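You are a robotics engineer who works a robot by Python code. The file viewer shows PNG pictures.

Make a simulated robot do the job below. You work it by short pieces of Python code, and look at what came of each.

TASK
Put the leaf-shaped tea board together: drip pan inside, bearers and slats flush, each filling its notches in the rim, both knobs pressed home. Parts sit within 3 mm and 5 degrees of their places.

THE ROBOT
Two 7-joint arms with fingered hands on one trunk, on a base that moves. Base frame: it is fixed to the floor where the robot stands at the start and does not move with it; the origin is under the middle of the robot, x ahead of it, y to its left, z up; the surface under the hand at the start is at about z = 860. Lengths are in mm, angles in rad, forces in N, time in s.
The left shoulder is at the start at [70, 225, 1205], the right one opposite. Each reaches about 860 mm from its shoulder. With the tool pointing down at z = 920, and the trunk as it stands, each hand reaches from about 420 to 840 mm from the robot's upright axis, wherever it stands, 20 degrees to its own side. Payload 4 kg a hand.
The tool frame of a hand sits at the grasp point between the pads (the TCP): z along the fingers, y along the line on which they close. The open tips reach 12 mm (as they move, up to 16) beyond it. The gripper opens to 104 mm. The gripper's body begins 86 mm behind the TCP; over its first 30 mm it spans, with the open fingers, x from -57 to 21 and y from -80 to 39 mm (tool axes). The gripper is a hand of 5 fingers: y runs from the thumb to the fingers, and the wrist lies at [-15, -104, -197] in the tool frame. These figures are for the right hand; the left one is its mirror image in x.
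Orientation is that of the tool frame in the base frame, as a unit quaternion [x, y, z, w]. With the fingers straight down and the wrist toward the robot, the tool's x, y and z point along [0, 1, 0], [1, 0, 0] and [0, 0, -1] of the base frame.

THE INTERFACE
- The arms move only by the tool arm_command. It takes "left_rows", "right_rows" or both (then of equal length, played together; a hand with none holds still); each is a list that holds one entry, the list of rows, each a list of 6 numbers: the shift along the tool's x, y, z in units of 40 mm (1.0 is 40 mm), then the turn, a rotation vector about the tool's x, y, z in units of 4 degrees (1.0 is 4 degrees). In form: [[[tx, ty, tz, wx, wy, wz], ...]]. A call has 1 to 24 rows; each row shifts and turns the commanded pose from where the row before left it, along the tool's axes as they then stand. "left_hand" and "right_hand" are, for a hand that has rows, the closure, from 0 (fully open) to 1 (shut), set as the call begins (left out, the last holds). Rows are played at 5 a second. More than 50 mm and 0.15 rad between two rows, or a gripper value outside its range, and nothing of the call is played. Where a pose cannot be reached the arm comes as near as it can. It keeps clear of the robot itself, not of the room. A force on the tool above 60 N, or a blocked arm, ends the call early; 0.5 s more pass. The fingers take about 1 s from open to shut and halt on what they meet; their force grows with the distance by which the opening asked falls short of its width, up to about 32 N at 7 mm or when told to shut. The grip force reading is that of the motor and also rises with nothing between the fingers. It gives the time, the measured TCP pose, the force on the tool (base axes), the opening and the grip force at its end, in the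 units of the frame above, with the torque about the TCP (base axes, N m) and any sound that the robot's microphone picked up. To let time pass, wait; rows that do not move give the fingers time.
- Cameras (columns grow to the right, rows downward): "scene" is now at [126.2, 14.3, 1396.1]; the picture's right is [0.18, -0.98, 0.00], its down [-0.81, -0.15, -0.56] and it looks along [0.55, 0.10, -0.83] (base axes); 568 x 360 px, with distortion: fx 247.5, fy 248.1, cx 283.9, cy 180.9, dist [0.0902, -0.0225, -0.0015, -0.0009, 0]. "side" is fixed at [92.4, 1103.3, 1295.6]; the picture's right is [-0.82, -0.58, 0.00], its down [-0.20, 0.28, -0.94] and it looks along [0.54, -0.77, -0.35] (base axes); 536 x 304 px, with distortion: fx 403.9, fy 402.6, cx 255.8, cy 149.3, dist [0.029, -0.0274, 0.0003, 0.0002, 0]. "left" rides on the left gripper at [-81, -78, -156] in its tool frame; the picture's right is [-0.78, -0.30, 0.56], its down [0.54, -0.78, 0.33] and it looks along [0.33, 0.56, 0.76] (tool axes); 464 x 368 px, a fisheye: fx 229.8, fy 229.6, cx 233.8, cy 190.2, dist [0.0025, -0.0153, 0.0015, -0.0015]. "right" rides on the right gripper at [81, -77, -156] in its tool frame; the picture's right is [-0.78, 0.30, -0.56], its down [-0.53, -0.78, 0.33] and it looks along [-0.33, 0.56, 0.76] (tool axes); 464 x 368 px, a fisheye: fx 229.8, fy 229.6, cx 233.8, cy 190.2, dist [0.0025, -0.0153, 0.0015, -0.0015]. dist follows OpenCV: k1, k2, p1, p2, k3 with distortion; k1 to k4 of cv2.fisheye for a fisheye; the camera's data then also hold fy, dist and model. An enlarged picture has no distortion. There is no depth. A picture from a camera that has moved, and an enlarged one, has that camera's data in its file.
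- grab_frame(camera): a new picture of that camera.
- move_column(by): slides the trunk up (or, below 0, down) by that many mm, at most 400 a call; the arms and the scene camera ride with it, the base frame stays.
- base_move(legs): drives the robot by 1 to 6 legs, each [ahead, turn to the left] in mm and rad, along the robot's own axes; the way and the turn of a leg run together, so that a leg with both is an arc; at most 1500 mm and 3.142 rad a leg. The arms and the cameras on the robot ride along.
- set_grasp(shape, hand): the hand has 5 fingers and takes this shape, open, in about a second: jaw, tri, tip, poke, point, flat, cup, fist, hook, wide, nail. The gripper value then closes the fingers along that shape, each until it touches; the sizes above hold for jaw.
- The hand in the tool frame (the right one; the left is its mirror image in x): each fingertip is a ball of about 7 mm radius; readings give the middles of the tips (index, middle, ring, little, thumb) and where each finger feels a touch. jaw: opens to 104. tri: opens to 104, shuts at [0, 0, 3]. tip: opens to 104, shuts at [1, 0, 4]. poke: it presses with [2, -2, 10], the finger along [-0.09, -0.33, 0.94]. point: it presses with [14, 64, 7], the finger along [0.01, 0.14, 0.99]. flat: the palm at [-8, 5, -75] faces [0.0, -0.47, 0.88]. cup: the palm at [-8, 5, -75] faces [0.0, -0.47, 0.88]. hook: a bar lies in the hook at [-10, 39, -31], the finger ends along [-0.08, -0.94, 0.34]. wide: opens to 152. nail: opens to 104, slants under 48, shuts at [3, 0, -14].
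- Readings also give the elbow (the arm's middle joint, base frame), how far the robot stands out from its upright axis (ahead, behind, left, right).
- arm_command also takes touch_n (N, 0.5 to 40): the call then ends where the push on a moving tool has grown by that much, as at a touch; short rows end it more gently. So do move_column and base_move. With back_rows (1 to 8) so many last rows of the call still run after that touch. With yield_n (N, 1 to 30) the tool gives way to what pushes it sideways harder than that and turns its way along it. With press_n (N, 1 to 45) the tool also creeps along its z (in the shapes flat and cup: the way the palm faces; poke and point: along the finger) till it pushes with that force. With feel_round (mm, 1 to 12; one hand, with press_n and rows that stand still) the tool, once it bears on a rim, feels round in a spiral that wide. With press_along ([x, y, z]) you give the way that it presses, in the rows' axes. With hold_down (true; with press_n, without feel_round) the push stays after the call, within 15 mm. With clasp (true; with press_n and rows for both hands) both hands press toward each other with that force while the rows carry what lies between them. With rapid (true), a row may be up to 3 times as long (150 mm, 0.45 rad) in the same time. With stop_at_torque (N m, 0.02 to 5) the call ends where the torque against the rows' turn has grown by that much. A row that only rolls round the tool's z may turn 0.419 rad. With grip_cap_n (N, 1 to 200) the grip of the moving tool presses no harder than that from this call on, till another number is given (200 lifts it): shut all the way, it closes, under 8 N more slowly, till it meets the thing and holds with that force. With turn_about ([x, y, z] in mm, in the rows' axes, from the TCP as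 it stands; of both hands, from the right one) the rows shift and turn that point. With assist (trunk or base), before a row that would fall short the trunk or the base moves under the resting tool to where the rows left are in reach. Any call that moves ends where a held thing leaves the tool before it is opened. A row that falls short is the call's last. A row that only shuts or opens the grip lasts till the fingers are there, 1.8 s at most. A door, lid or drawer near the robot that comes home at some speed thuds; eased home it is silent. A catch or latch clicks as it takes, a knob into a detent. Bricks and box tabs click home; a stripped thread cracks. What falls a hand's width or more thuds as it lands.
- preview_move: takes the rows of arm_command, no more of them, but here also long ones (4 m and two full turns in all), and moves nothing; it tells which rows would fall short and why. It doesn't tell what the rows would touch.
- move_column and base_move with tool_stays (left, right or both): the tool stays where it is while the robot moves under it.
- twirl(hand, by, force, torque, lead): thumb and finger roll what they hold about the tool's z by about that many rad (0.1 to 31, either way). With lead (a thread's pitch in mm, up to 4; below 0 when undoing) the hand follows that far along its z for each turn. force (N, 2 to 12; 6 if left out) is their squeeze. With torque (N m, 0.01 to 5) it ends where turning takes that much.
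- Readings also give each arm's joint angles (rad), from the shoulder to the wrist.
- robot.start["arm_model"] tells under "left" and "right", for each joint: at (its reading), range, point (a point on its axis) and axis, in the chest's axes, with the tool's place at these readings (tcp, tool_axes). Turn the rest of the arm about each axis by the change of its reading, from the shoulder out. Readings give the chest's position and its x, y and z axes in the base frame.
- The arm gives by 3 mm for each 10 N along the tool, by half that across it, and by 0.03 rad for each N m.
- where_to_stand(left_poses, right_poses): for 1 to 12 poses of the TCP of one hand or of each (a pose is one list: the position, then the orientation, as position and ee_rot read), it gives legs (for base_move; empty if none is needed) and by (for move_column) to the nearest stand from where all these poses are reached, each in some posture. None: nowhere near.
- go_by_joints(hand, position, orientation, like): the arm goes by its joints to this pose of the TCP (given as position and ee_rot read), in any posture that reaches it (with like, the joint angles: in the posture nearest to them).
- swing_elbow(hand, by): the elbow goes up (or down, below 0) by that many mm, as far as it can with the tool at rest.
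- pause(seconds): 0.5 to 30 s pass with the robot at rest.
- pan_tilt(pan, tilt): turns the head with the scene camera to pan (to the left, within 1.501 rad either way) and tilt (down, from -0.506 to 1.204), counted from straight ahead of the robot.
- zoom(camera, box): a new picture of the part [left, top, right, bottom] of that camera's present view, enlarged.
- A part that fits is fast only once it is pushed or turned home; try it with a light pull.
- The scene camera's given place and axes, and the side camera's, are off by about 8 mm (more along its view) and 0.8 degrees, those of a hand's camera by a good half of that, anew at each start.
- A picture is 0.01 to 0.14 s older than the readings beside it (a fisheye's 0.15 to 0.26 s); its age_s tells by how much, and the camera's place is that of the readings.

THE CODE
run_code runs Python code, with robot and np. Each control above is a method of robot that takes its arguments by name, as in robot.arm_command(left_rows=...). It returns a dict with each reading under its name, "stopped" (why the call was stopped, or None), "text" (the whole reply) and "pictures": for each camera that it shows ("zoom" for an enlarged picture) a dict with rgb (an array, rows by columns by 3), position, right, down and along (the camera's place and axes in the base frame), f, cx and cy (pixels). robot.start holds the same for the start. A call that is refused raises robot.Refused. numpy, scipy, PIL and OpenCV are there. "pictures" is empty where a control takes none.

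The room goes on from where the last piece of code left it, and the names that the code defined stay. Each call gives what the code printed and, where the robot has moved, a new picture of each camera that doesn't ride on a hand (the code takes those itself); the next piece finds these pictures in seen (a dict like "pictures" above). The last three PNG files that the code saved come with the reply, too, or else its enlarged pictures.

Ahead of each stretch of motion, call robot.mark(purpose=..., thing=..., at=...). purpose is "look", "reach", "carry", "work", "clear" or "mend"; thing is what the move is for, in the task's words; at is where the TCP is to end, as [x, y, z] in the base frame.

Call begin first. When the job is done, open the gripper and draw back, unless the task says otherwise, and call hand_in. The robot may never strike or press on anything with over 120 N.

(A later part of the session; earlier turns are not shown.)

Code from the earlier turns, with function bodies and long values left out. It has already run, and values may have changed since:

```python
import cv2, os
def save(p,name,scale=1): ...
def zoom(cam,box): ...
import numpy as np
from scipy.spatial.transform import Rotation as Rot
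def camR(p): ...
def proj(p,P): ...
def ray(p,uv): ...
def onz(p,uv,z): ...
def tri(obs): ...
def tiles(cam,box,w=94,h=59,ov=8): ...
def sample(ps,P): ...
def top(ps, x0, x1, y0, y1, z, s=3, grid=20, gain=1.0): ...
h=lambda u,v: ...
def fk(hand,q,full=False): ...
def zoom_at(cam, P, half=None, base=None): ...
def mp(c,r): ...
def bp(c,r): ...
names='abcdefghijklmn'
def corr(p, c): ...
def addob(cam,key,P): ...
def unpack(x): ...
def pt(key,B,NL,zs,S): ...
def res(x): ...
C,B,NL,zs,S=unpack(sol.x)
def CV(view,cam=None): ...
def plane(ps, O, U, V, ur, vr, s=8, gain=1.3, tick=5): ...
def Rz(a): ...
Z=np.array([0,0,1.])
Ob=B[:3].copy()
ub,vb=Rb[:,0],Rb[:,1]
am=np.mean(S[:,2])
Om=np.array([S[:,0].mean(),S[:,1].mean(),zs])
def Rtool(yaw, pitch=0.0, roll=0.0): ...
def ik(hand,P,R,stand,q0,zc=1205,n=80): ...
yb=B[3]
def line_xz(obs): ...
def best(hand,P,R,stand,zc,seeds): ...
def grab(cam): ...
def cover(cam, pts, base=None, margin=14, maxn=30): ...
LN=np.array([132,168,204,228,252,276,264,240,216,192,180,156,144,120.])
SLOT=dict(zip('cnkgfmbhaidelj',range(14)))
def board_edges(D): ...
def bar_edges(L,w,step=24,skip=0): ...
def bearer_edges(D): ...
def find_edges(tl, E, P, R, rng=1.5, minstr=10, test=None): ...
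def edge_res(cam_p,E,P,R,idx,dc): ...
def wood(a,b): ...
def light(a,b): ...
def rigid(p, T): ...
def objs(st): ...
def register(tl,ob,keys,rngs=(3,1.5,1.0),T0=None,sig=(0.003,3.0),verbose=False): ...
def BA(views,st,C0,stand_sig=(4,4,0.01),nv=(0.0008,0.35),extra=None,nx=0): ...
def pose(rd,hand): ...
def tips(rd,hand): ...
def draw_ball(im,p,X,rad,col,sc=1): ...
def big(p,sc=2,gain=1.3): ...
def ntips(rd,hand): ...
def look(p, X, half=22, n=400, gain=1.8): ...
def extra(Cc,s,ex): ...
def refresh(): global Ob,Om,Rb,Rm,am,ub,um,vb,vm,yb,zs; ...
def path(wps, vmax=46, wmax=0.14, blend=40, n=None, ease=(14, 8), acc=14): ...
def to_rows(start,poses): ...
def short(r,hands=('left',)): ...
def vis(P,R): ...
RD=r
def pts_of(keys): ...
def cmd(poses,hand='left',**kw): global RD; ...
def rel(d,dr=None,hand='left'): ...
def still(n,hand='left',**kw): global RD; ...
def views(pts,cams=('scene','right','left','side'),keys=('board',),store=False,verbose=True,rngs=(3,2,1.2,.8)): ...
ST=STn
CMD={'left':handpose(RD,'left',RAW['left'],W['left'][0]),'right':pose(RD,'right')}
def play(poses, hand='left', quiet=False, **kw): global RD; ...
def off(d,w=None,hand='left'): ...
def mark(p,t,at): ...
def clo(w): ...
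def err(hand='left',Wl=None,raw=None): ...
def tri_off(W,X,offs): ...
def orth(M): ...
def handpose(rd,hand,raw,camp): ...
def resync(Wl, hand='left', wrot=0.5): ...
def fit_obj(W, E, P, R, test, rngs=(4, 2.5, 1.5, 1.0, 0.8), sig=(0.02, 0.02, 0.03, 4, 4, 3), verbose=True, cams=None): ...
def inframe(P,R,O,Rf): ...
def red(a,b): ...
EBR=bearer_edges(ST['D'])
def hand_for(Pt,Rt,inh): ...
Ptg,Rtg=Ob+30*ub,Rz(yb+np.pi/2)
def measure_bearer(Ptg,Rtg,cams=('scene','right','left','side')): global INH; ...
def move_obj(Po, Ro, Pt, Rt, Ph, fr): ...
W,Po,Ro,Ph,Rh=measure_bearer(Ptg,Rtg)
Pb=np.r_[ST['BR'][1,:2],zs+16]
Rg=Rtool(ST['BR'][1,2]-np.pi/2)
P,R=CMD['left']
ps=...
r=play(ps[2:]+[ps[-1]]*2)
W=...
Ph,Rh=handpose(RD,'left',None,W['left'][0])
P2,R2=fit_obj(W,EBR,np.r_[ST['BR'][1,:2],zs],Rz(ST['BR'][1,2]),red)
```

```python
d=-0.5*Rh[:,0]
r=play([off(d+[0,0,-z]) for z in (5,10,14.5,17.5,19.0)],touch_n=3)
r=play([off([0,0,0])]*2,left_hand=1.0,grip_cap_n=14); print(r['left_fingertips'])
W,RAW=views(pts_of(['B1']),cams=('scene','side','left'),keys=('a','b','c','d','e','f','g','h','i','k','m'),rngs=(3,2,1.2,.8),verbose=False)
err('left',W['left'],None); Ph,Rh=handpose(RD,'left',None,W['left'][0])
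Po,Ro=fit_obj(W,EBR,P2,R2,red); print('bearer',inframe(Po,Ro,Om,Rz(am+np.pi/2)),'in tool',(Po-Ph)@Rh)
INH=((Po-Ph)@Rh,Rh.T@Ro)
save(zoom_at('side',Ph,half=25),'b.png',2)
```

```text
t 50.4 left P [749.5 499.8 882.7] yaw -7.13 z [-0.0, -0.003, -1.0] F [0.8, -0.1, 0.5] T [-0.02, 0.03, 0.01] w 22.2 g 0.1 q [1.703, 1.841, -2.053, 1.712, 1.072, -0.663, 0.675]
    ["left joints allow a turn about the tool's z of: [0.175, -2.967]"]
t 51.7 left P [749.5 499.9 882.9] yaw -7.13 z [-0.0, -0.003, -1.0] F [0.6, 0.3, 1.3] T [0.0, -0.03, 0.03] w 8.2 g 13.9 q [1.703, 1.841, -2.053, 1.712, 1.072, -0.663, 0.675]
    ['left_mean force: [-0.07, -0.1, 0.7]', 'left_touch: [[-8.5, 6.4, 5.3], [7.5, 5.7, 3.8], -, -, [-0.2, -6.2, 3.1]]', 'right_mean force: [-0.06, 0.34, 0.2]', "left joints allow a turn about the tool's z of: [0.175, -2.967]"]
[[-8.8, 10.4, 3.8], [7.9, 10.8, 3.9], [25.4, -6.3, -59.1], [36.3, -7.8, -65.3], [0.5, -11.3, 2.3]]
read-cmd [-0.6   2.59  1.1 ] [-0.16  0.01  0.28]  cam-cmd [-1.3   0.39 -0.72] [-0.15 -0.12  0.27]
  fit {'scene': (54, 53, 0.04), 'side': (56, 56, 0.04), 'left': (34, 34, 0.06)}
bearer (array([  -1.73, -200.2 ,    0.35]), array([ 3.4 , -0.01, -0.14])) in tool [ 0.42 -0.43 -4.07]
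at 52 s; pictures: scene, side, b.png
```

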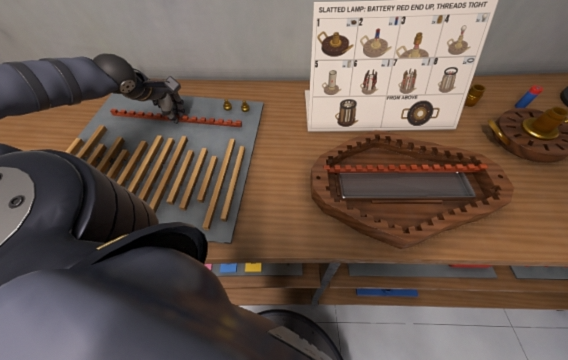

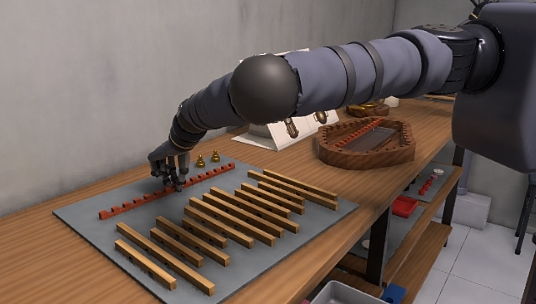

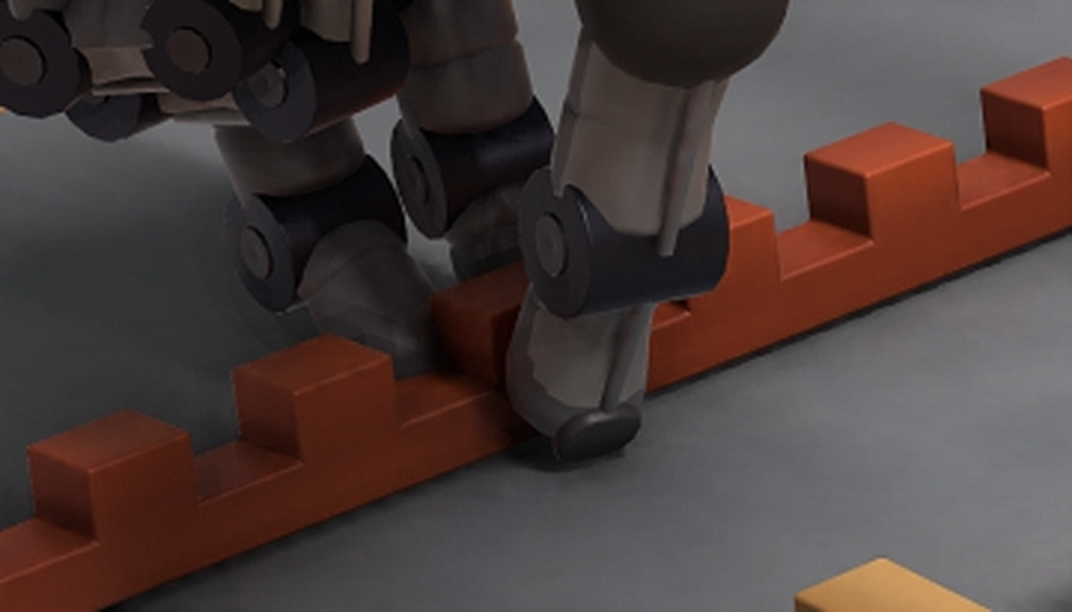

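```python
Ptg,Rtg=Ob-30*ub,Rz(yb+np.pi/2)
Pe,Re=hand_for(Ptg+[0,0,15.6+9],Rtg,INH); P,R=CMD['left']
mark('carry','bearer',Pe-[0,0,24])
ps=path([(P,R),(np.r_[P[:2],955],R),(np.array([590,300,965.]),Rtool(-0.06)),(np.r_[Pe[:2],965],Re),(Pe,Re)],blend=[45,150,30],ease=(8,5))
r=play(ps+[ps[-1]]*3); print(len(ps))
W,Po,Ro,Ph,Rh=measure_bearer(Ptg,Rtg)
save(np.hstack([look(W[c],Ptg+Rtg[:,0]*s*186+[0,0,5],half=22,n=440,gain=1.6)[0] for c,s in (('scene',1),('side',1),('left',-1))]),'a.png')
```

```text
t 56.8 left P [471.4 -96.7 927.1] yaw -0.48 z [0.062, -0.003, -0.998] F [0.3, 0.3, -0.2] T [-0.05, 0.0, 0.01] w 6.2 g 10.1 q [1.593, 0.091, -1.855, 1.651, 1.011, -1.723, 2.239]
    ['left_mean force: [0.12, 0.26, -0.13]', 'left_touch: [[-8.3, 5.9, 8.5], [7.5, 6.8, 2.8], -, -, [2.0, -5.1, 4.1]]', 'right_mean force: [0.0, 0.03, -0.04]', "left joints allow a turn about the tool's z of: [1.571, -1.047]"]
20
scene 5 n 62 inl 62 mad 0.037 T [ 0.03 -0.01 -0.02] [-0.61 -0.4   0.12]
right 5 n 76 inl 72 mad 0.071 T [ 0.06  0.17 -0.17] [ 0.49 -0.87 -0.05]
left 13 n 76 inl 72 mad 0.068 T [-0.02 -0.09 -0.08] [-0.99  1.05  0.09]
side 2 n 91 inl 88 mad 0.061 T [-0.02  0.01 -0.09] [ 1.03 -1.24 -0.67]
read-cmd [-1.55  0.24  0.74] [ 0.02 -0.02  0.13]  cam-cmd [-2.8  -0.33  0.09] [-0.03  0.04  0.08]
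  fit {'scene': (17, 15, 0.08), 'right': (13, 12, 0.14), 'left': (17, 12, 0.2), 'side': (21, 19, 0.19)}
bearer vs place (array([-1.04,  3.49, 21.02]), array([-0.18, -0.95,  2.2 ]))
ends [[188.79076445262655, 10.788733348702717, 24.156751334505202], [-190.8770671034241, -3.808020296936707, 17.889976682832298]]
slip in hand [-0.64 -0.92  3.62] [-0.23  1.1  -2.06]
at 57 s; pictures: scene, side, a.png
```

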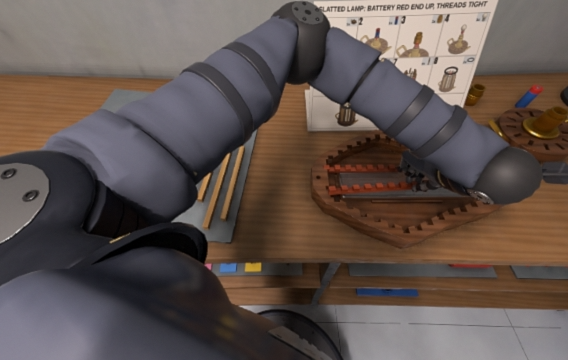

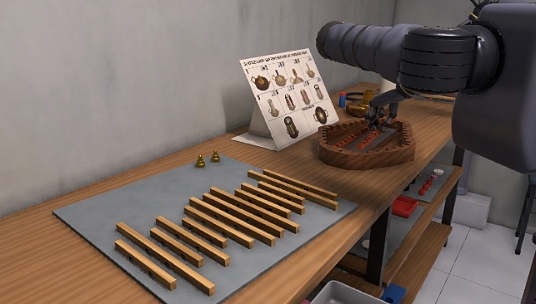

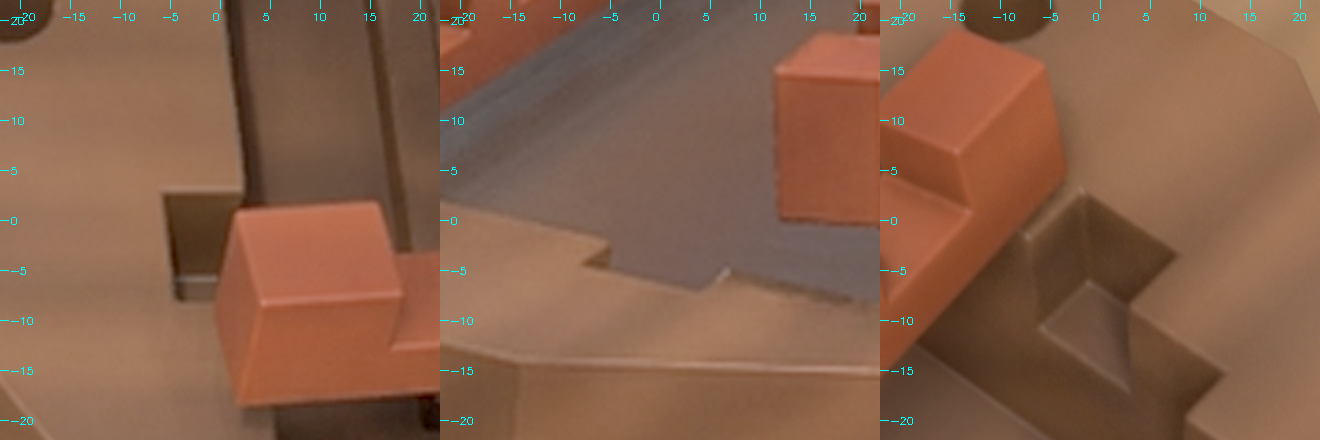

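```python
def score(W,E,P,R,test):
    n=0
    for c in W:
        i,d,_=find_edges(W[c],E,P,R,0.8,test=test)
        if len(i): n+=int((abs(edge_res(W[c][0],E,P,R,i,d))<.3).sum())
    return n
def fit_multi(W,E,P,R,test,yaws=(0,),pitches=(0,),good=1e9):
    bst=None
    for yw in yaws:
        for pt_ in pitches:
            Q,Sx=fit_obj(W,E,P,R@Rot.from_rotvec(np.radians([0,pt_,yw])).as_matrix(),test,rngs=(4,3,2.5,1.5,1,.8),sig=(.05,.03,.05,4,4,4),verbose=False); s=score(W,E,Q,Sx,test)
            if bst is None or s>bst[0]: bst=(s,Q,Sx)
            if s>=good: break
        if bst[0]>=good: break
    return fit_obj(W,E,bst[1],bst[2],test,rngs=(1.5,1,.8),sig=(.05,.03,.05,4,4,4))
Po,Ro=fit_multi(W,EBR,Po,Ro,red,yaws=(1,2,3),pitches=(0,1,-1))
print('bearer vs place',inframe(Po,Ro,Ptg,Rtg)); print('ends',((Po+np.outer([190,-190],Ro[:,0])-Ptg)@Rtg).round(2).tolist()); INH=((Po-Ph)@Rh,Rh.T@Ro); print(INH[0],RD['left_fingertips'])
save(np.hstack([look(W[c],Ph,half=25,n=450,gain=1.8)[0] for c in ('right','side','left')]),'a.png')
```

```text
fit {'scene': (29, 28, 0.07), 'right': (31, 28, 0.09), 'left': (38, 30, 0.12), 'side': (30, 25, 0.19)}
bearer vs place (array([-0.85,  0.74, 20.77]), array([ 7.42, -0.94,  5.16]))
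ends [[188.36, 17.57, 24.99], [-190.06, -16.09, 16.56]]
[-0.05  1.37 -0.03] [[-7.7, 6.7, 3.1], [9.1, 9.8, 2.8], [24.8, -4.5, -66.2], [36.7, -6.2, -71.2], [0.7, -11.8, 2.6]]
at 57 s; pictures: a.png
```

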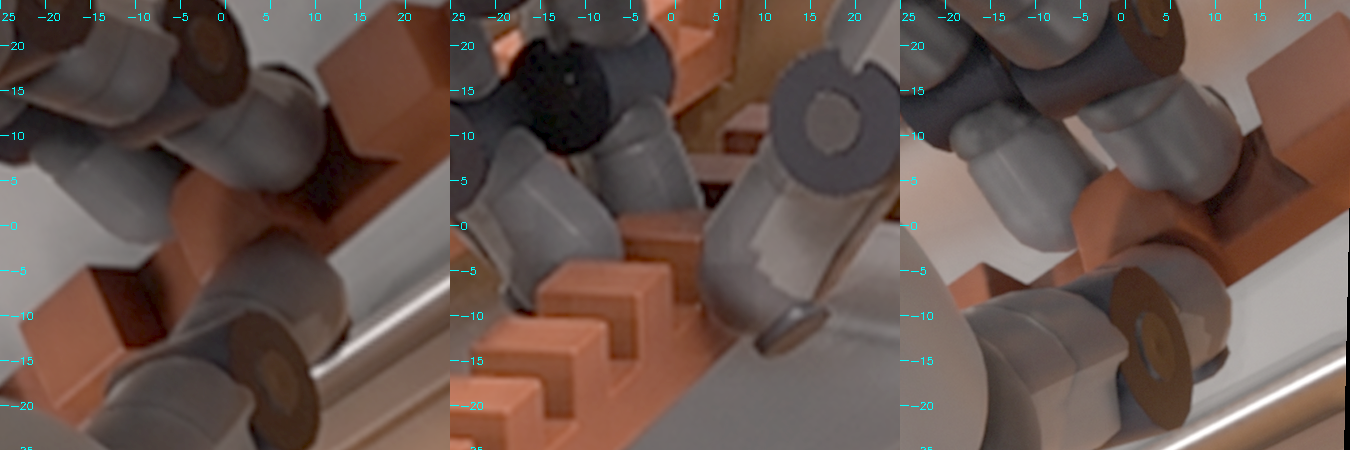

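```python
r=play(move_obj(Po,Ro,Ptg+[0,0,15.6+4.5],Rtg,Ph,[(.1,-3),(.35,-3),(.65,-2),(.9,0),1,1,1,1]))
W,Po,Ro,Ph,Rh=measure_bearer(Ptg,Rtg); print(RD['left_fingertips'])
save(np.hstack([look(W[c],Ptg+Rtg[:,0]*s*186+[0,0,5],half=22,n=440,gain=1.6)[0] for c,s in (('scene',1),('side',1),('left',-1))]),'a.png')
```

```text
t 58.6 left P [472.6 -94.9 925.7] yaw -5.62 z [0.183, -0.033, -0.983] F [-0.1, 1.0, 0.5] T [0.0, 0.01, 0.0] w 7.1 g 13.6 q [1.609, 0.077, -1.925, 1.723, 0.894, -1.737, 2.267]
    ['left_mean force: [0.0, -0.27, -0.47]', 'left_touch: [[-8.9, 6.5, 6.7], [5.5, 7.2, 3.7], -, -, [0.7, -5.3, 2.7]]', 'right_mean force: [0.08, -0.07, 0.18]', "left joints allow a turn about the tool's z of: [1.745, -1.047]"]
scene 5 n 49 inl 49 mad 0.033 T [ 0.04  0.03 -0.04] [-0.16 -0.37  0.38]
right 5 n 84 inl 79 mad 0.065 T [ 0.03  0.21 -0.14] [ 0.91 -0.79  0.4 ]
left 13 n 73 inl 72 mad 0.073 T [-0.1  -0.01 -0.16] [-0.14  1.08  0.48]
side 2 n 90 inl 85 mad 0.064 T [-0.02  0.01 -0.11] [ 1.31 -1.02 -0.65]
read-cmd [-1.15  1.08  0.19] [0.02 0.31 0.07]  cam-cmd [-1.6  -0.06  0.21] [-0.01  0.17  0.06]
  fit {'scene': (4, 2, 0.35), 'right': (28, 21, 0.12), 'left': (25, 23, 0.19), 'side': (12, 6, 0.34)}
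bearer vs place (array([-0.23, -1.93, 18.53]), array([ 0.64, -2.35, -0.75]))
ends [[189.5959698813972, -4.452016978430062, 26.29858251917642], [-190.0531396506875, 0.592697043901892, 10.771042729238957]]
slip in hand [-0.43  0.44  1.81] [0.71 2.1  1.14]
[[-8.5, 7.7, 3.6], [9.1, 10.7, 3.8], [24.8, -4.5, -66.2], [36.7, -6.2, -71.2], [0.7, -10.0, 2.0]]
at 59 s; pictures: scene, side, a.png
```

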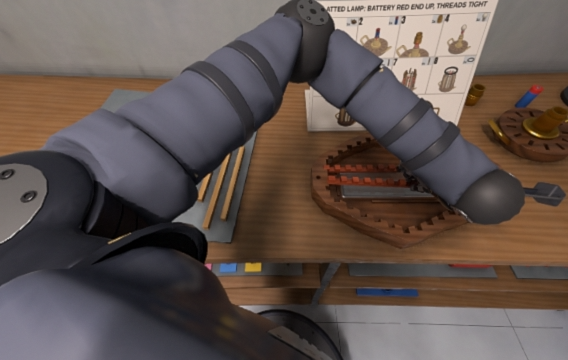

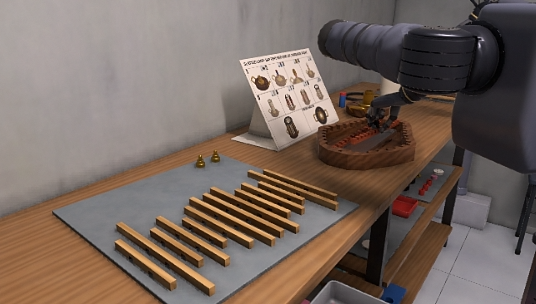

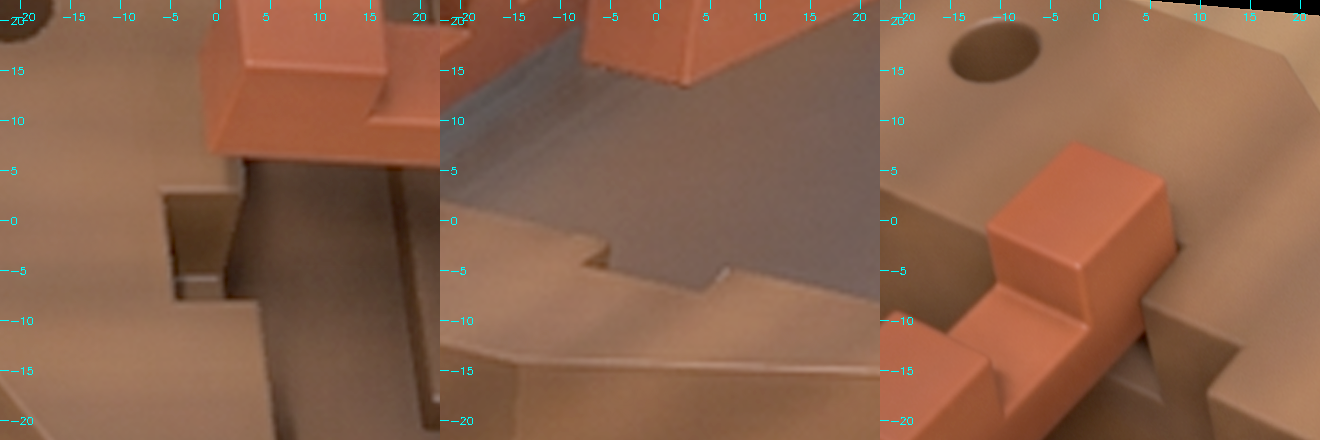

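```python
Po,Ro=fit_multi(W,EBR,Po,Ro,red,yaws=(0,-.5,.5),pitches=(-1,-2,0))
print('bearer vs place',inframe(Po,Ro,Ptg,Rtg)); print('ends',((Po+np.outer([190,-190],Ro[:,0])-Ptg)@Rtg).round(2).tolist()); INH=((Po-Ph)@Rh,Rh.T@Ro); print(INH[0])
def overlay(W,cams,E,P,R,X,half=25,n=440):
    out=[]
    for c,x in zip(cams,X):
        im,U,V=look(W[c],x,half=half,n=n,gain=1.6); o=W[c][0]['position']; d=(x-o)/np.linalg.norm(x-o)
        for m,dv,hl in zip(E[0]@R.T+P,E[1]@R.T,E[3]):
            q=[]
            for s in (-1,1):
                v=m+s*hl*dv-o; y=o+v*((x-o)@d)/(v@d)-x; q.append([(y@U+half)*n/2/half*16,(half-y@V)*n/2/half*16])
            if np.abs(q).max()<1e5: cv2.line(im,tuple(np.int32(q[0])),tuple(np.int32(q[1])),(0,255,0),1,cv2.LINE_AA,4)
        out.append(im)
    return np.hstack(out)
save(overlay(W,['scene','side','left'],EBR,Po,Ro,[Po+Ro[:,0]*s*175 for s in (1,1,-1)]),'a.png')
save(np.hstack([look(W[c],Ph,half=25,n=450,gain=1.8)[0] for c in ('right','side','left')]),'b.png')
```

```text
fit {'scene': (6, 2, 0.55), 'right': (33, 31, 0.13), 'left': (31, 29, 0.1), 'side': (17, 8, 0.39)}
bearer vs place (array([-0.58, -1.1 , 20.85]), array([-1.18, -3.3 , -0.48]))
ends [[189.1, -2.56, 31.8], [-190.25, 0.36, 9.9]]
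[-0.93  1.47 -0.64]
at 59 s; pictures: a.png, b.png
```

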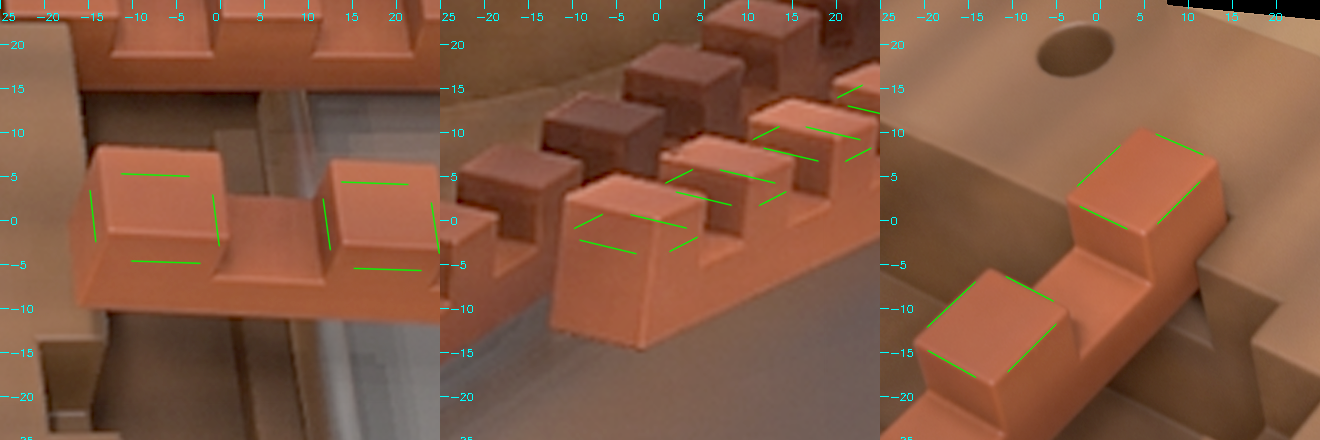

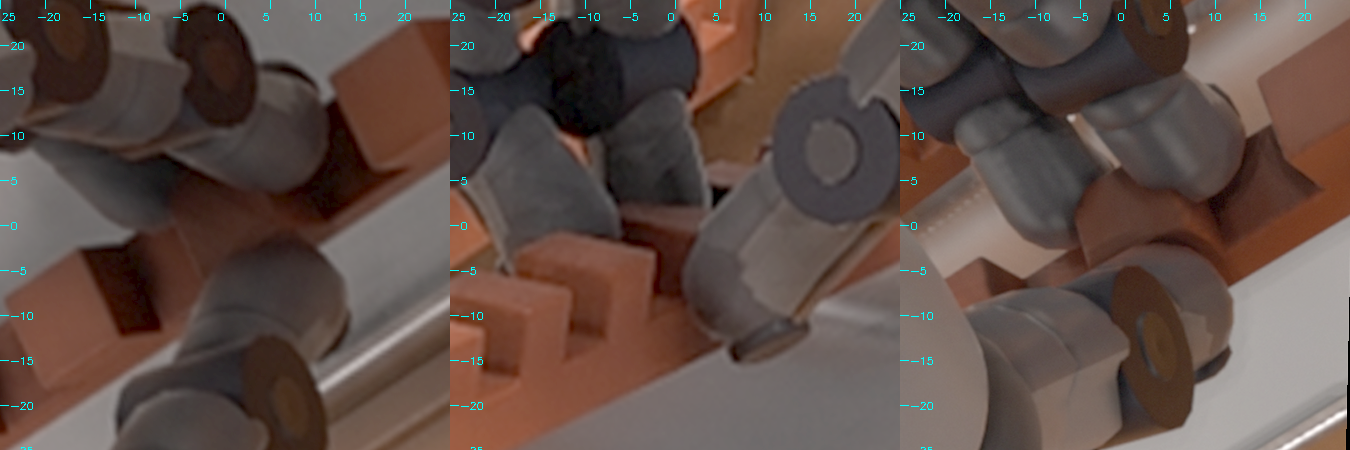

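```python
g=robot.grab_frame(camera='scene'); print(g['text'])
W,RAW=views(EBR[0]@Ro.T+Po); Ph,Rh=handpose(RD,'left',None,W['left'][0])
for cs in (('scene','side'),('left','right')):
    Wc={c:W[c] for c in cs}; Q,Sx=fit_multi(Wc,EBR,Po,Ro,red,yaws=(0,-.5,.5),pitches=(-1,-2,0))
    print(cs,inframe(Q,Sx,Ptg,Rtg),((Q+np.outer([190,-190],Sx[:,0])-Ptg)@Rtg).round(2).tolist())
save(overlay(W,['scene','side','left'],EBR,Q,Sx,[Q+Sx[:,0]*s*175 for s in (1,1,-1)]),'a.png')
```

```text
taken
scene 4 n 49 inl 49 mad 0.029 T [ 0.06  0.03 -0.04] [-0.17 -0.51  0.48]
right 4 n 83 inl 78 mad 0.059 T [ 0.04  0.16 -0.16] [ 0.53 -0.84  0.16]
left 13 n 74 inl 73 mad 0.076 T [-0.09  0.01 -0.16] [-0.08  1.08  0.52]
side 2 n 89 inl 85 mad 0.062 T [-0.03 -0.   -0.1 ] [ 1.15 -1.06 -1.04]
  fit {'scene': (27, 27, 0.02), 'side': (34, 32, 0.13)}
('scene', 'side') (array([-0.76, -1.21, 20.41]), array([-0.85, -4.71, -0.66])) [[188.59, -3.28, 36.02], [-190.1, 0.85, 4.8]]
  fit {'left': (31, 31, 0.07), 'right': (33, 32, 0.09)}
('left', 'right') (array([-0.44, -1.22, 20.48]), array([-0.2 , -3.14, -0.51])) [[189.27, -2.89, 30.89], [-190.15, 0.46, 10.07]]
at 59 s; pictures: a.png
```

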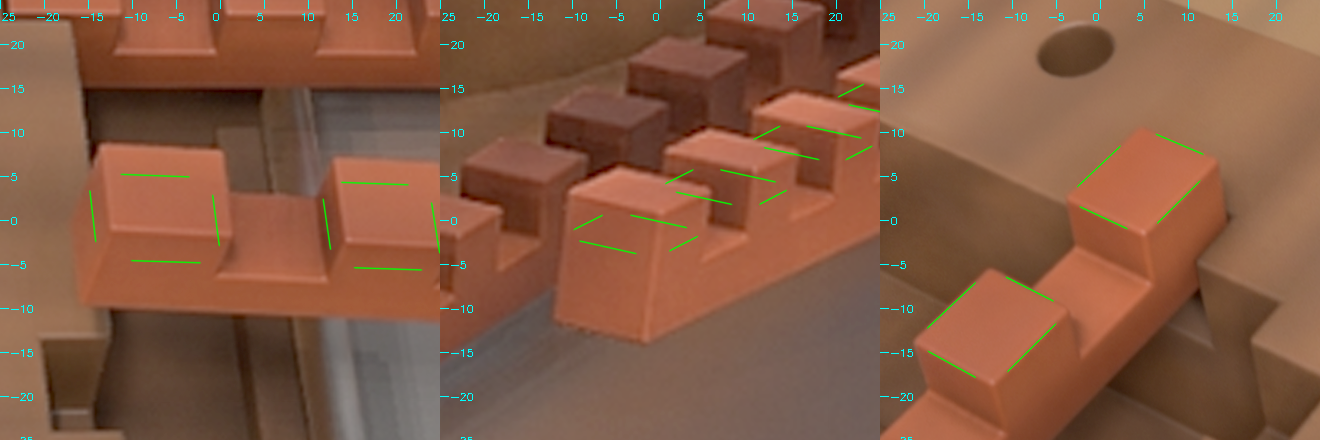

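```python
d=Rtg@[0.5,1.3,0]; w=np.radians(0.5)*Z
r=play([off(d*f+[0,0,-z],w*f) for f,z in ((.4,2),(.8,5.5),(1,9),(1,11),(1,11),(1,11),(1,11))])
W,RAW=views(EBR[0]@Rtg.T+Ptg+[0,0,10]); Ph,Rh=handpose(RD,'left',None,W['left'][0]); err('left',W['left'])
Po,Ro=fit_multi(W,EBR,Ptg+[0,0,9.4],Rtg,red,yaws=(0,),pitches=(-2.8,-2,-1,0))
print(inframe(Po,Ro,Ptg,Rtg),((Po+np.outer([190,-190],Ro[:,0])-Ptg)@Rtg).round(2).tolist()); INH=((Po-Ph)@Rh,Rh.T@Ro)
save(overlay(W,['scene','side','left'],EBR,Po,Ro,[Po+Ro[:,0]*s*182-[0,0,8] for s in (1,1,-1)]),'a.png')
```

```text
t 60.1 left P [472.4 -95.2 915.9] yaw -5.14 z [0.182, -0.031, -0.983] F [0.5, 0.5, -0.2] T [-0.07, -0.01, 0.01] w 7.2 g 14.2 q [1.592, 0.068, -1.943, 1.709, 0.883, -1.73, 2.285]
    ['left_mean force: [0.19, 0.1, -0.08]', 'left_touch: [[-8.8, 7.2, 7.1], [5.8, 7.1, 3.6], -, -, [0.9, -5.0, 3.1]]', 'right_mean force: [0.12, 0.04, 0.11]', "left joints allow a turn about the tool's z of: [1.745, -1.047]"]
scene 4 n 47 inl 44 mad 0.042 T [ 0.02 -0.01 -0.03] [-0.59 -0.32  0.  ]
right 4 n 82 inl 78 mad 0.066 T [ 0.08  0.17 -0.16] [ 0.49 -1.13 -0.12]
left 14 n 70 inl 69 mad 0.073 T [-0.08  0.02 -0.11] [-0.32  0.33 -0.25]
side 2 n 88 inl 84 mad 0.061 T [-0.04 -0.   -0.12] [ 1.53 -0.81 -1.1 ]
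read-cmd [-0.05  0.26  1.39] [0.05 0.39 0.06]  cam-cmd [-0.59 -0.23  0.52] [-0.04  0.19  0.11]
  fit {'scene': (28, 28, 0.03), 'right': (34, 34, 0.1), 'left': (31, 30, 0.06), 'side': (31, 28, 0.1)}
(array([ 0.02, -0.86,  9.74]), array([ 0.03, -2.98, -0.13])) [[189.76, -1.29, 19.6], [-189.73, -0.43, -0.13]]
at 60 s; pictures: scene, side, a.png
```

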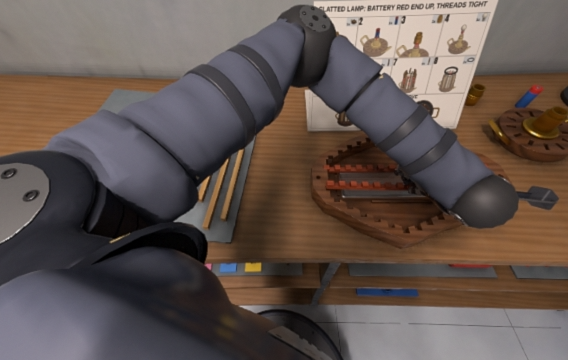

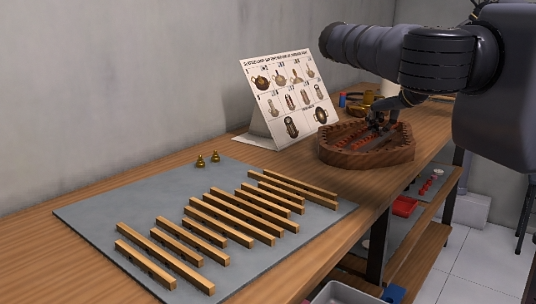

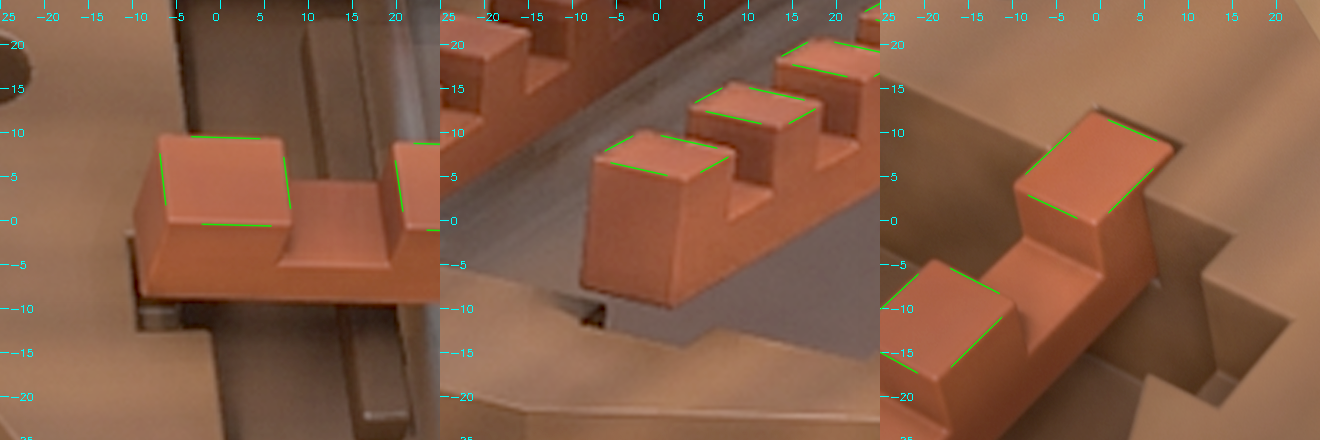

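```python
d=Rtg@[-0.5,0.65,0]
r=play([off(d+[0,0,-z]) for z in (0,0.8,2,4,7,9.6,9.6,9.6,9.6)],touch_n=3)
W,RAW=views(EBR[0]@Rtg.T+Ptg+[0,0,10],verbose=False); Ph,Rh=handpose(RD,'left',None,W['left'][0]); err('left',W['left'])
Po,Ro=fit_multi(W,EBR,Ptg+[0,0,1],Rtg,red,yaws=(0,),pitches=(0,-2.4))
print(inframe(Po,Ro,Ptg,Rtg),((Po+np.outer([190,-190],Ro[:,0])-Ptg)@Rtg).round(2).tolist()); INH=((Po-Ph)@Rh,Rh.T@Ro)
save(overlay(W,['scene','side','left'],EBR,Po,Ro,[Po+Ro[:,0]*s*182-[0,0,3] for s in (1,1,-1)]),'a.png')
```

```text
t 62.2 left P [470.6 -94.3 905. ] yaw -5.14 z [0.182, -0.031, -0.983] F [-0.3, 0.1, -0.1] T [-0.09, 0.01, -0.03] w 8.6 g 14.4 q [1.571, 0.061, -1.953, 1.696, 0.867, -1.723, 2.292]
STOPPED: stopped in row 8 (left hand): the force on the tool changed by as much as was asked; the commanded pose now lies on the row's line, as far along as the tool got
    ['left_mean force: [1.03, 0.77, 1.29]', 'left_touch: [[-9.5, 6.8, 6.8], [7.8, 6.7, 1.5], -, -, [1.8, -5.1, 3.5]]', 'right_mean force: [0.11, 0.08, -0.4]', "left joints allow a turn about the tool's z of: [1.745, -1.047]", "stopped in row 8 (left hand): the force on the tool changed by as much as was asked; the commanded pose now lies on the row's line, as far along as the tool got"]
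read-cmd [-0.05  0.26  1.39] [0.05 0.39 0.06]  cam-cmd [ 0.12 -1.63  1.49] [-0.07  0.2   0.09]
  fit {'scene': (28, 28, 0.07), 'right': (36, 36, 0.1), 'left': (35, 35, 0.06), 'side': (31, 29, 0.09)}
(array([ 0.33,  0.41, -0.04]), array([ 0.08,  0.  , -0.  ])) [[190.33, 0.4, -0.04], [-189.67, 0.43, -0.03]]
at 62 s; pictures: scene, side, a.png
```

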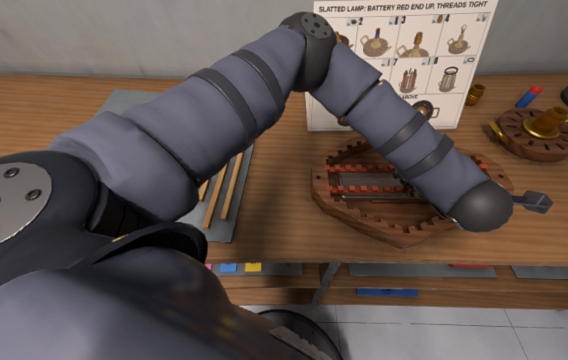

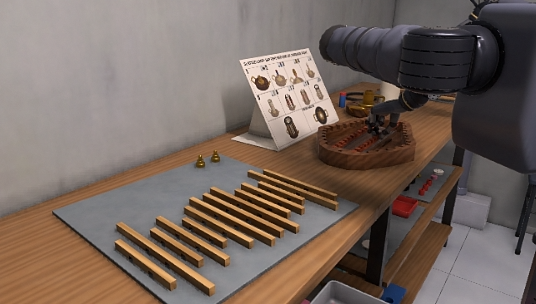

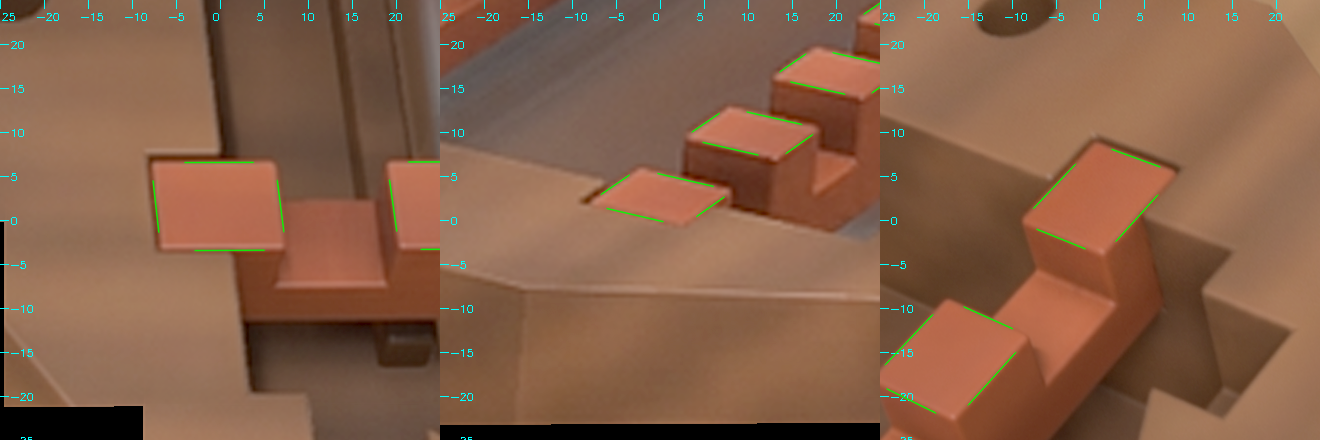

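```python
BEAR=[(Ob+30.06*ub+0.17*vb,Rtg),(Po.copy(),Ro.copy())]
CMD['left']=(Ph.copy(),CMD['left'][1])
ROLL=-0.06
def pick_pose(nm,dz=0.):
    i=names.index(nm); s=ST['S'][i]; return np.r_[s[:2],zs+dz],Rtool(s[2]-np.pi/2,0,ROLL)
def place_pose(nm): return Ob+(6.5-SLOT[nm])*26*vb,Rz(yb)
def to_pick(nm,hov=17):
    P,R=CMD['left']; Pb,Rg=pick_pose(nm,hov)
    return path([(P,R),(np.r_[P[:2],950],R),(np.r_[Pb[:2],948],Rg),(Pb,Rg)],blend=[30,35],ease=(7,7))
ps=to_pick('j'); print(len(ps))
pv=robot.preview_move(left_rows=[to_rows(CMD['left'],ps[:24])]); print(pv['text'])
for nm in 'nml':
    print(nm,robot.where_to_stand(left_poses=[list(pick_pose(nm)[0])+list(Rot.from_matrix(pick_pose(nm)[1]).as_quat())])['text'])
```

```text
21
left hand would fall short: row 8, 9, 10, 11, 12, 13, 14, 15, 16, 17, 18, 19 (row 8: joint 4 at its end (1 is at the shoulder); short by 39.0 mm and 0.087 rad; another posture of the arm reaches the last pose; with assist the robot looks for a place from which the rows are in reach)
left fingertips at the last pose, as now bent (base frame): [[551.0, 603.0, 898.0], [567.0, 597.0, 899.0], [586.0, 614.0, 966.0], [598.0, 615.0, 971.0], [562.0, 619.0, 898.0]]
n legs: [[0.0, -0.785], [-106.1, 0.0], [0.0, 0.785]]
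by: -100.0
m legs: [[0.0, -0.785], [-106.1, 0.0], [0.0, 0.785]]
by: -100.0
l legs: [[0.0, -0.785], [-106.1, 0.0], [0.0, 0.785]]
by: 0.0
at 62 s; pictures: scene, side
```

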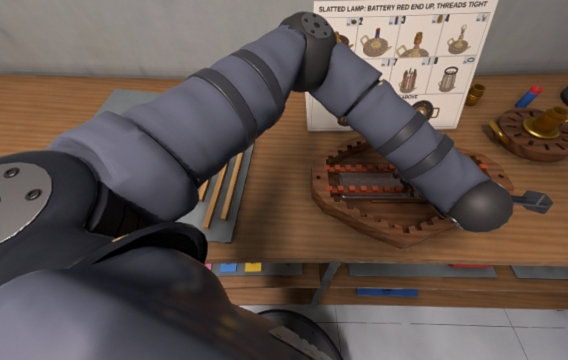

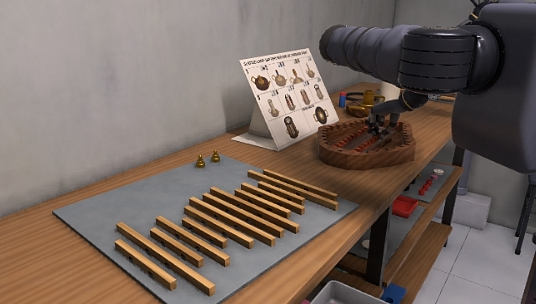

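```python
def first_path(nm,hov=17):
    P,R=CMD['left']; Pb,Rg=pick_pose(nm,hov)
    return path([(P,R),(np.r_[P[:2],950],R),(np.array([570,230,955.]),Rtool(-1.35,0,ROLL)),(np.r_[Pb[:2],948],Rg),(Pb,Rg)],blend=[30,120,35],ease=(7,7))
for nm in 'jklmn':
    ps=first_path(nm); full=ps+[pick_pose(nm,0)]
    if len(full)>24: full=full[1:len(full)-20:2]+full[-20:]
    pv=robot.preview_move(left_rows=[to_rows(CMD['left'],full[-24:])]); print(nm,len(ps),pv['text'].split('\n')[0])
```

```text
j 22 every row is in reach
k 23 every row is in reach
l 24 every row is in reach
m 25 every row is in reach
n 25 every row is in reach
at 62 s; pictures: scene, side
```

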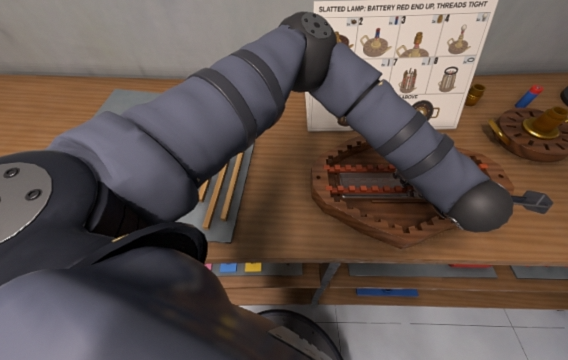

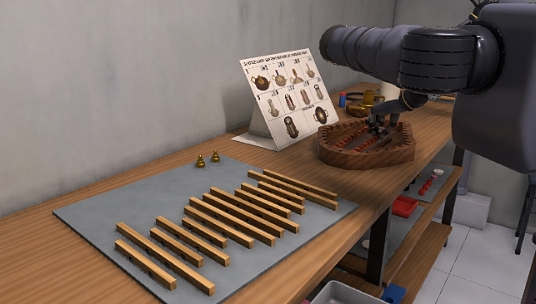

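```python
def slatE(nm,step=20): return bar_edges(LN[SLOT[nm]]+ST['D']['sl'],ST['D']['sw'],step)
ONMAT=list(names)
def near_keys(nm,n=6):
    i=names.index(nm); return tuple(sorted(ONMAT,key=lambda k:abs(names.index(k)-i))[:n])
def mat_look(nm,cams=('left',)):
    keys=near_keys(nm)
    W,RAW=views(pts_of([nm]),cams=cams,keys=keys,rngs=(4,3,2,1.2,.8)); Ph,Rh=handpose(RD,'left',None,W['left'][0]); err('left',W['left'])
    i=names.index(nm); P0,R0=np.r_[ST['S'][i,:2],zs],Rz(ST['S'][i,2])
    Po,Ro=fit_obj(W,slatE(nm),P0,R0,light,rngs=(3,2,1.2,.8),sig=(.001,.001,.02,3,3,.1))
    print('slat moved',inframe(Po,Ro,P0,R0),'hand vs slat',inframe(Ph,Rh,Po,Ro@Rtool(-np.pi/2,0,ROLL))[1],(Ph-Po)@Ro)
    return W,Po,Ro,Ph,Rh
nm='j'
ps=first_path(nm)
mark('clear','bearer',ps[2][0])
r=play([CMD['left']]+ps[:3],left_hand=clo(17),quiet=True)
mark('reach','slat',pick_pose(nm)[0])
r=play(ps[3:]+[ps[-1]]*2); print(r['left_fingertips'],r['left_elbow'])
W,Po,Ro,Ph,Rh=mat_look(nm,cams=('left','side'))
save(grab('left'),'a.png',2); save(zoom_at('side',Ph),'b.png',2)
```

```text
t 68.4 left P [560.6 608.8 900.6] yaw -97.22 z [-0.016, -0.061, -0.998] F [-0.4, -0.1, -0.5] T [0.01, -0.03, 0.01] w 15.7 g 0.1 q [1.95, 2.201, -1.957, 1.431, 2.056, -1.621, -1.778]
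    ['left_mean force: [0.33, -0.58, 0.07]', 'right_mean force: [-0.17, 0.29, -0.37]', "left joints allow a turn about the tool's z of: [1.571, -4.189]"]
[[-8.4, 16.0, 3.3], [8.0, 16.1, 3.5], [24.9, -7.0, -56.2], [36.3, -7.7, -62.3], [0.1, -16.7, 3.2]] [284.9, 685.5, 1129.9]
left 9 n 50 inl 50 mad 0.055 T [-0.07  0.02 -0.07] [-0.87 -2.38  0.28]
side 5 n 59 inl 59 mad 0.048 T [-0.01 -0.03 -0.16] [ 1.09  0.63 -0.02]
read-cmd [-0.14  1.1  -1.2 ] [-0.09  0.48  0.26]  cam-cmd [-1.52 -0.13  0.22] [-0.23  0.41  0.22]
  fit {'left': (9, 9, 0.05), 'side': (10, 10, 0.05)}
slat moved (array([0.07, 0.04, 0.03]), array([ 0.03, -0.02,  0.03])) hand vs slat [-0.31 -0.38 -0.22] [-1.56 -0.36 17.19]
at 68 s; pictures: scene, side, a.png, b.png
```

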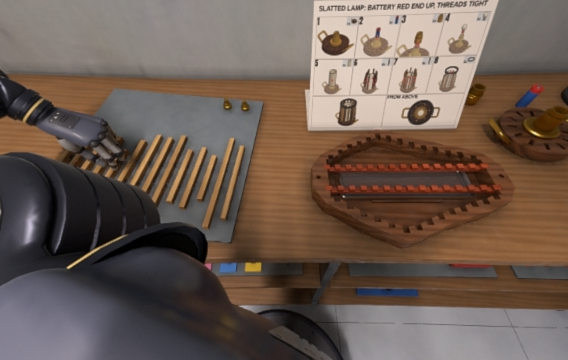

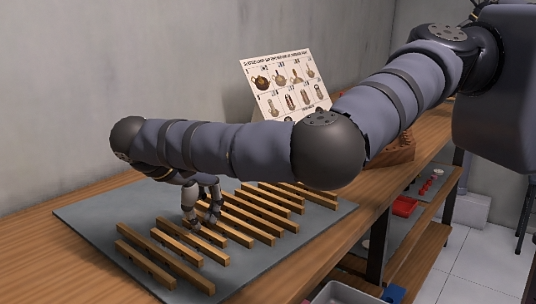

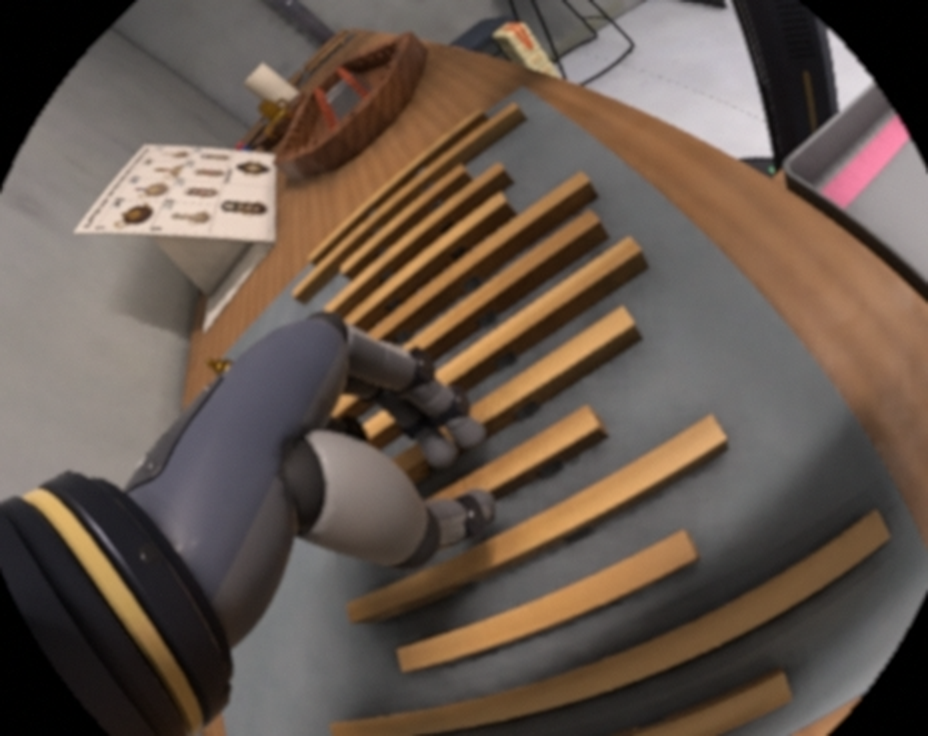

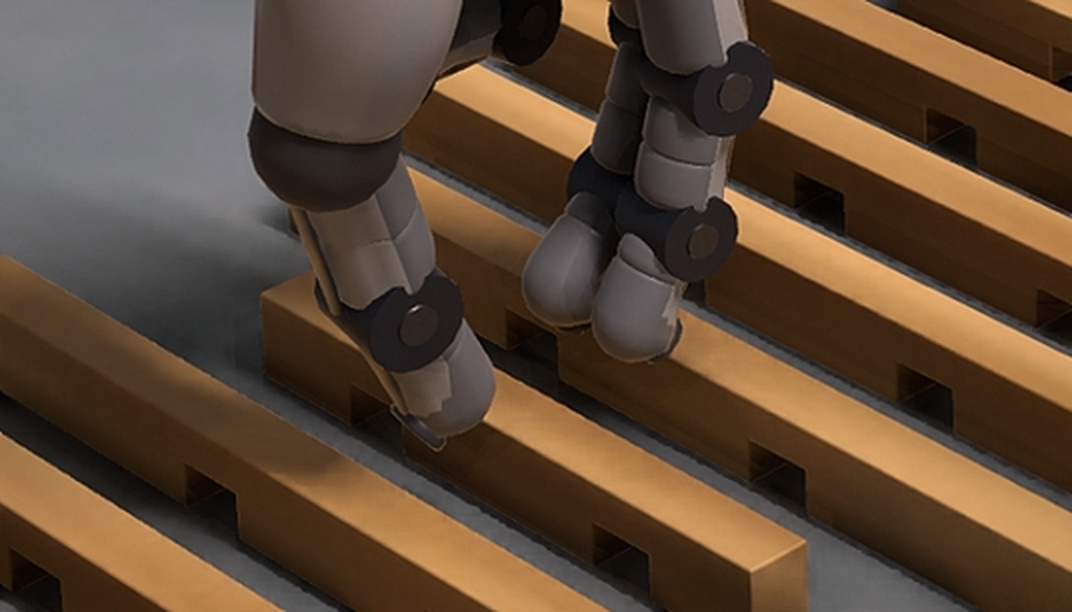

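```python
def grasp(nm,Po,Ro,Ph,Rh,dz=0.2,cap=10):
    d=Po+[0,0,dz]-Ph; H=-d[2]; w=Rot.from_matrix(Ro@Rtool(-np.pi/2,0,ROLL)@Rh.T).as_rotvec()*[0,0,.5]
    zsq=[z for z in np.cumsum([3,4.5,4.5,4.5,4.5,4.5]) if z<H-2.5]+[H-1,H]
    r=play([off(np.r_[d[:2]*min(1,z/6),-z],w*min(1,z/6)) for z in zsq],touch_n=3,quiet=True)
    if r['stopped']: short(r); return False
    r=play([off([0,0,0])]*2,left_hand=1.0,grip_cap_n=cap); return True
def held_look(nm,Po,Ro,cams=('left',)):
    global INH
    keys=tuple(k for k in near_keys(nm,7) if k!=nm)
    W,RAW=views(pts_of([nm]),cams=cams,keys=keys,rngs=(3,2,1.2,.8),verbose=False); Ph,Rh=handpose(RD,'left',None,W['left'][0])
    Q,Sx=fit_obj(W,slatE(nm,10),Po,Ro,light,rngs=(3,2,1.2,.8),sig=(.03,.01,.03,2,2,.5)); print('slat moved',inframe(Q,Sx,Po,Ro),'in tool',(Q-Ph)@Rh)
    INH=((Q-Ph)@Rh,Rh.T@Sx); return W
ok=grasp(nm,Po,Ro,Ph,Rh); print(RD['left_fingertips'])
W=held_look(nm,Po,Ro,cams=('left','side'))
save(zoom_at('side',CMD['left'][0]),'b.png',2); save(zoom_at('left',CMD['left'][0]),'a.png',2)
```

```text
t 70.1 left P [560.4 609.6 886.2] yaw -97.22 z [-0.016, -0.061, -0.998] F [-0.1, 0.1, 0.8] T [-0.02, -0.03, 0.01] w 15.7 g 0.1 q [1.967, 2.196, -2.009, 1.41, 2.053, -1.593, -1.808]
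STOPPED: stopped in row 5 (left hand): the force on the tool changed by as much as was asked; the commanded pose now lies on the row's line, as far along as the tool got
    ['left_touch: [-, [7.4, 29.7, 2.7], -, -, -]', "left joints allow a turn about the tool's z of: [1.571, -4.189]", "stopped in row 5 (left hand): the force on the tool changed by as much as was asked; the commanded pose now lies on the row's line, as far along as the tool got"]
[[-8.4, 16.0, 3.3], [8.4, 15.1, 4.2], [24.9, -7.0, -56.2], [36.3, -7.7, -62.3], [0.1, -16.7, 3.2]]
  fit {'left': (18, 18, 0.01), 'side': (19, 18, 0.02)}
slat moved (array([ 0.07, -0.13, -0.13]), array([ 0.84,  0.04, -0.09])) in tool [ 0.38 -0.15  0.84]
at 70 s; pictures: scene, side, b.png, a.png
```

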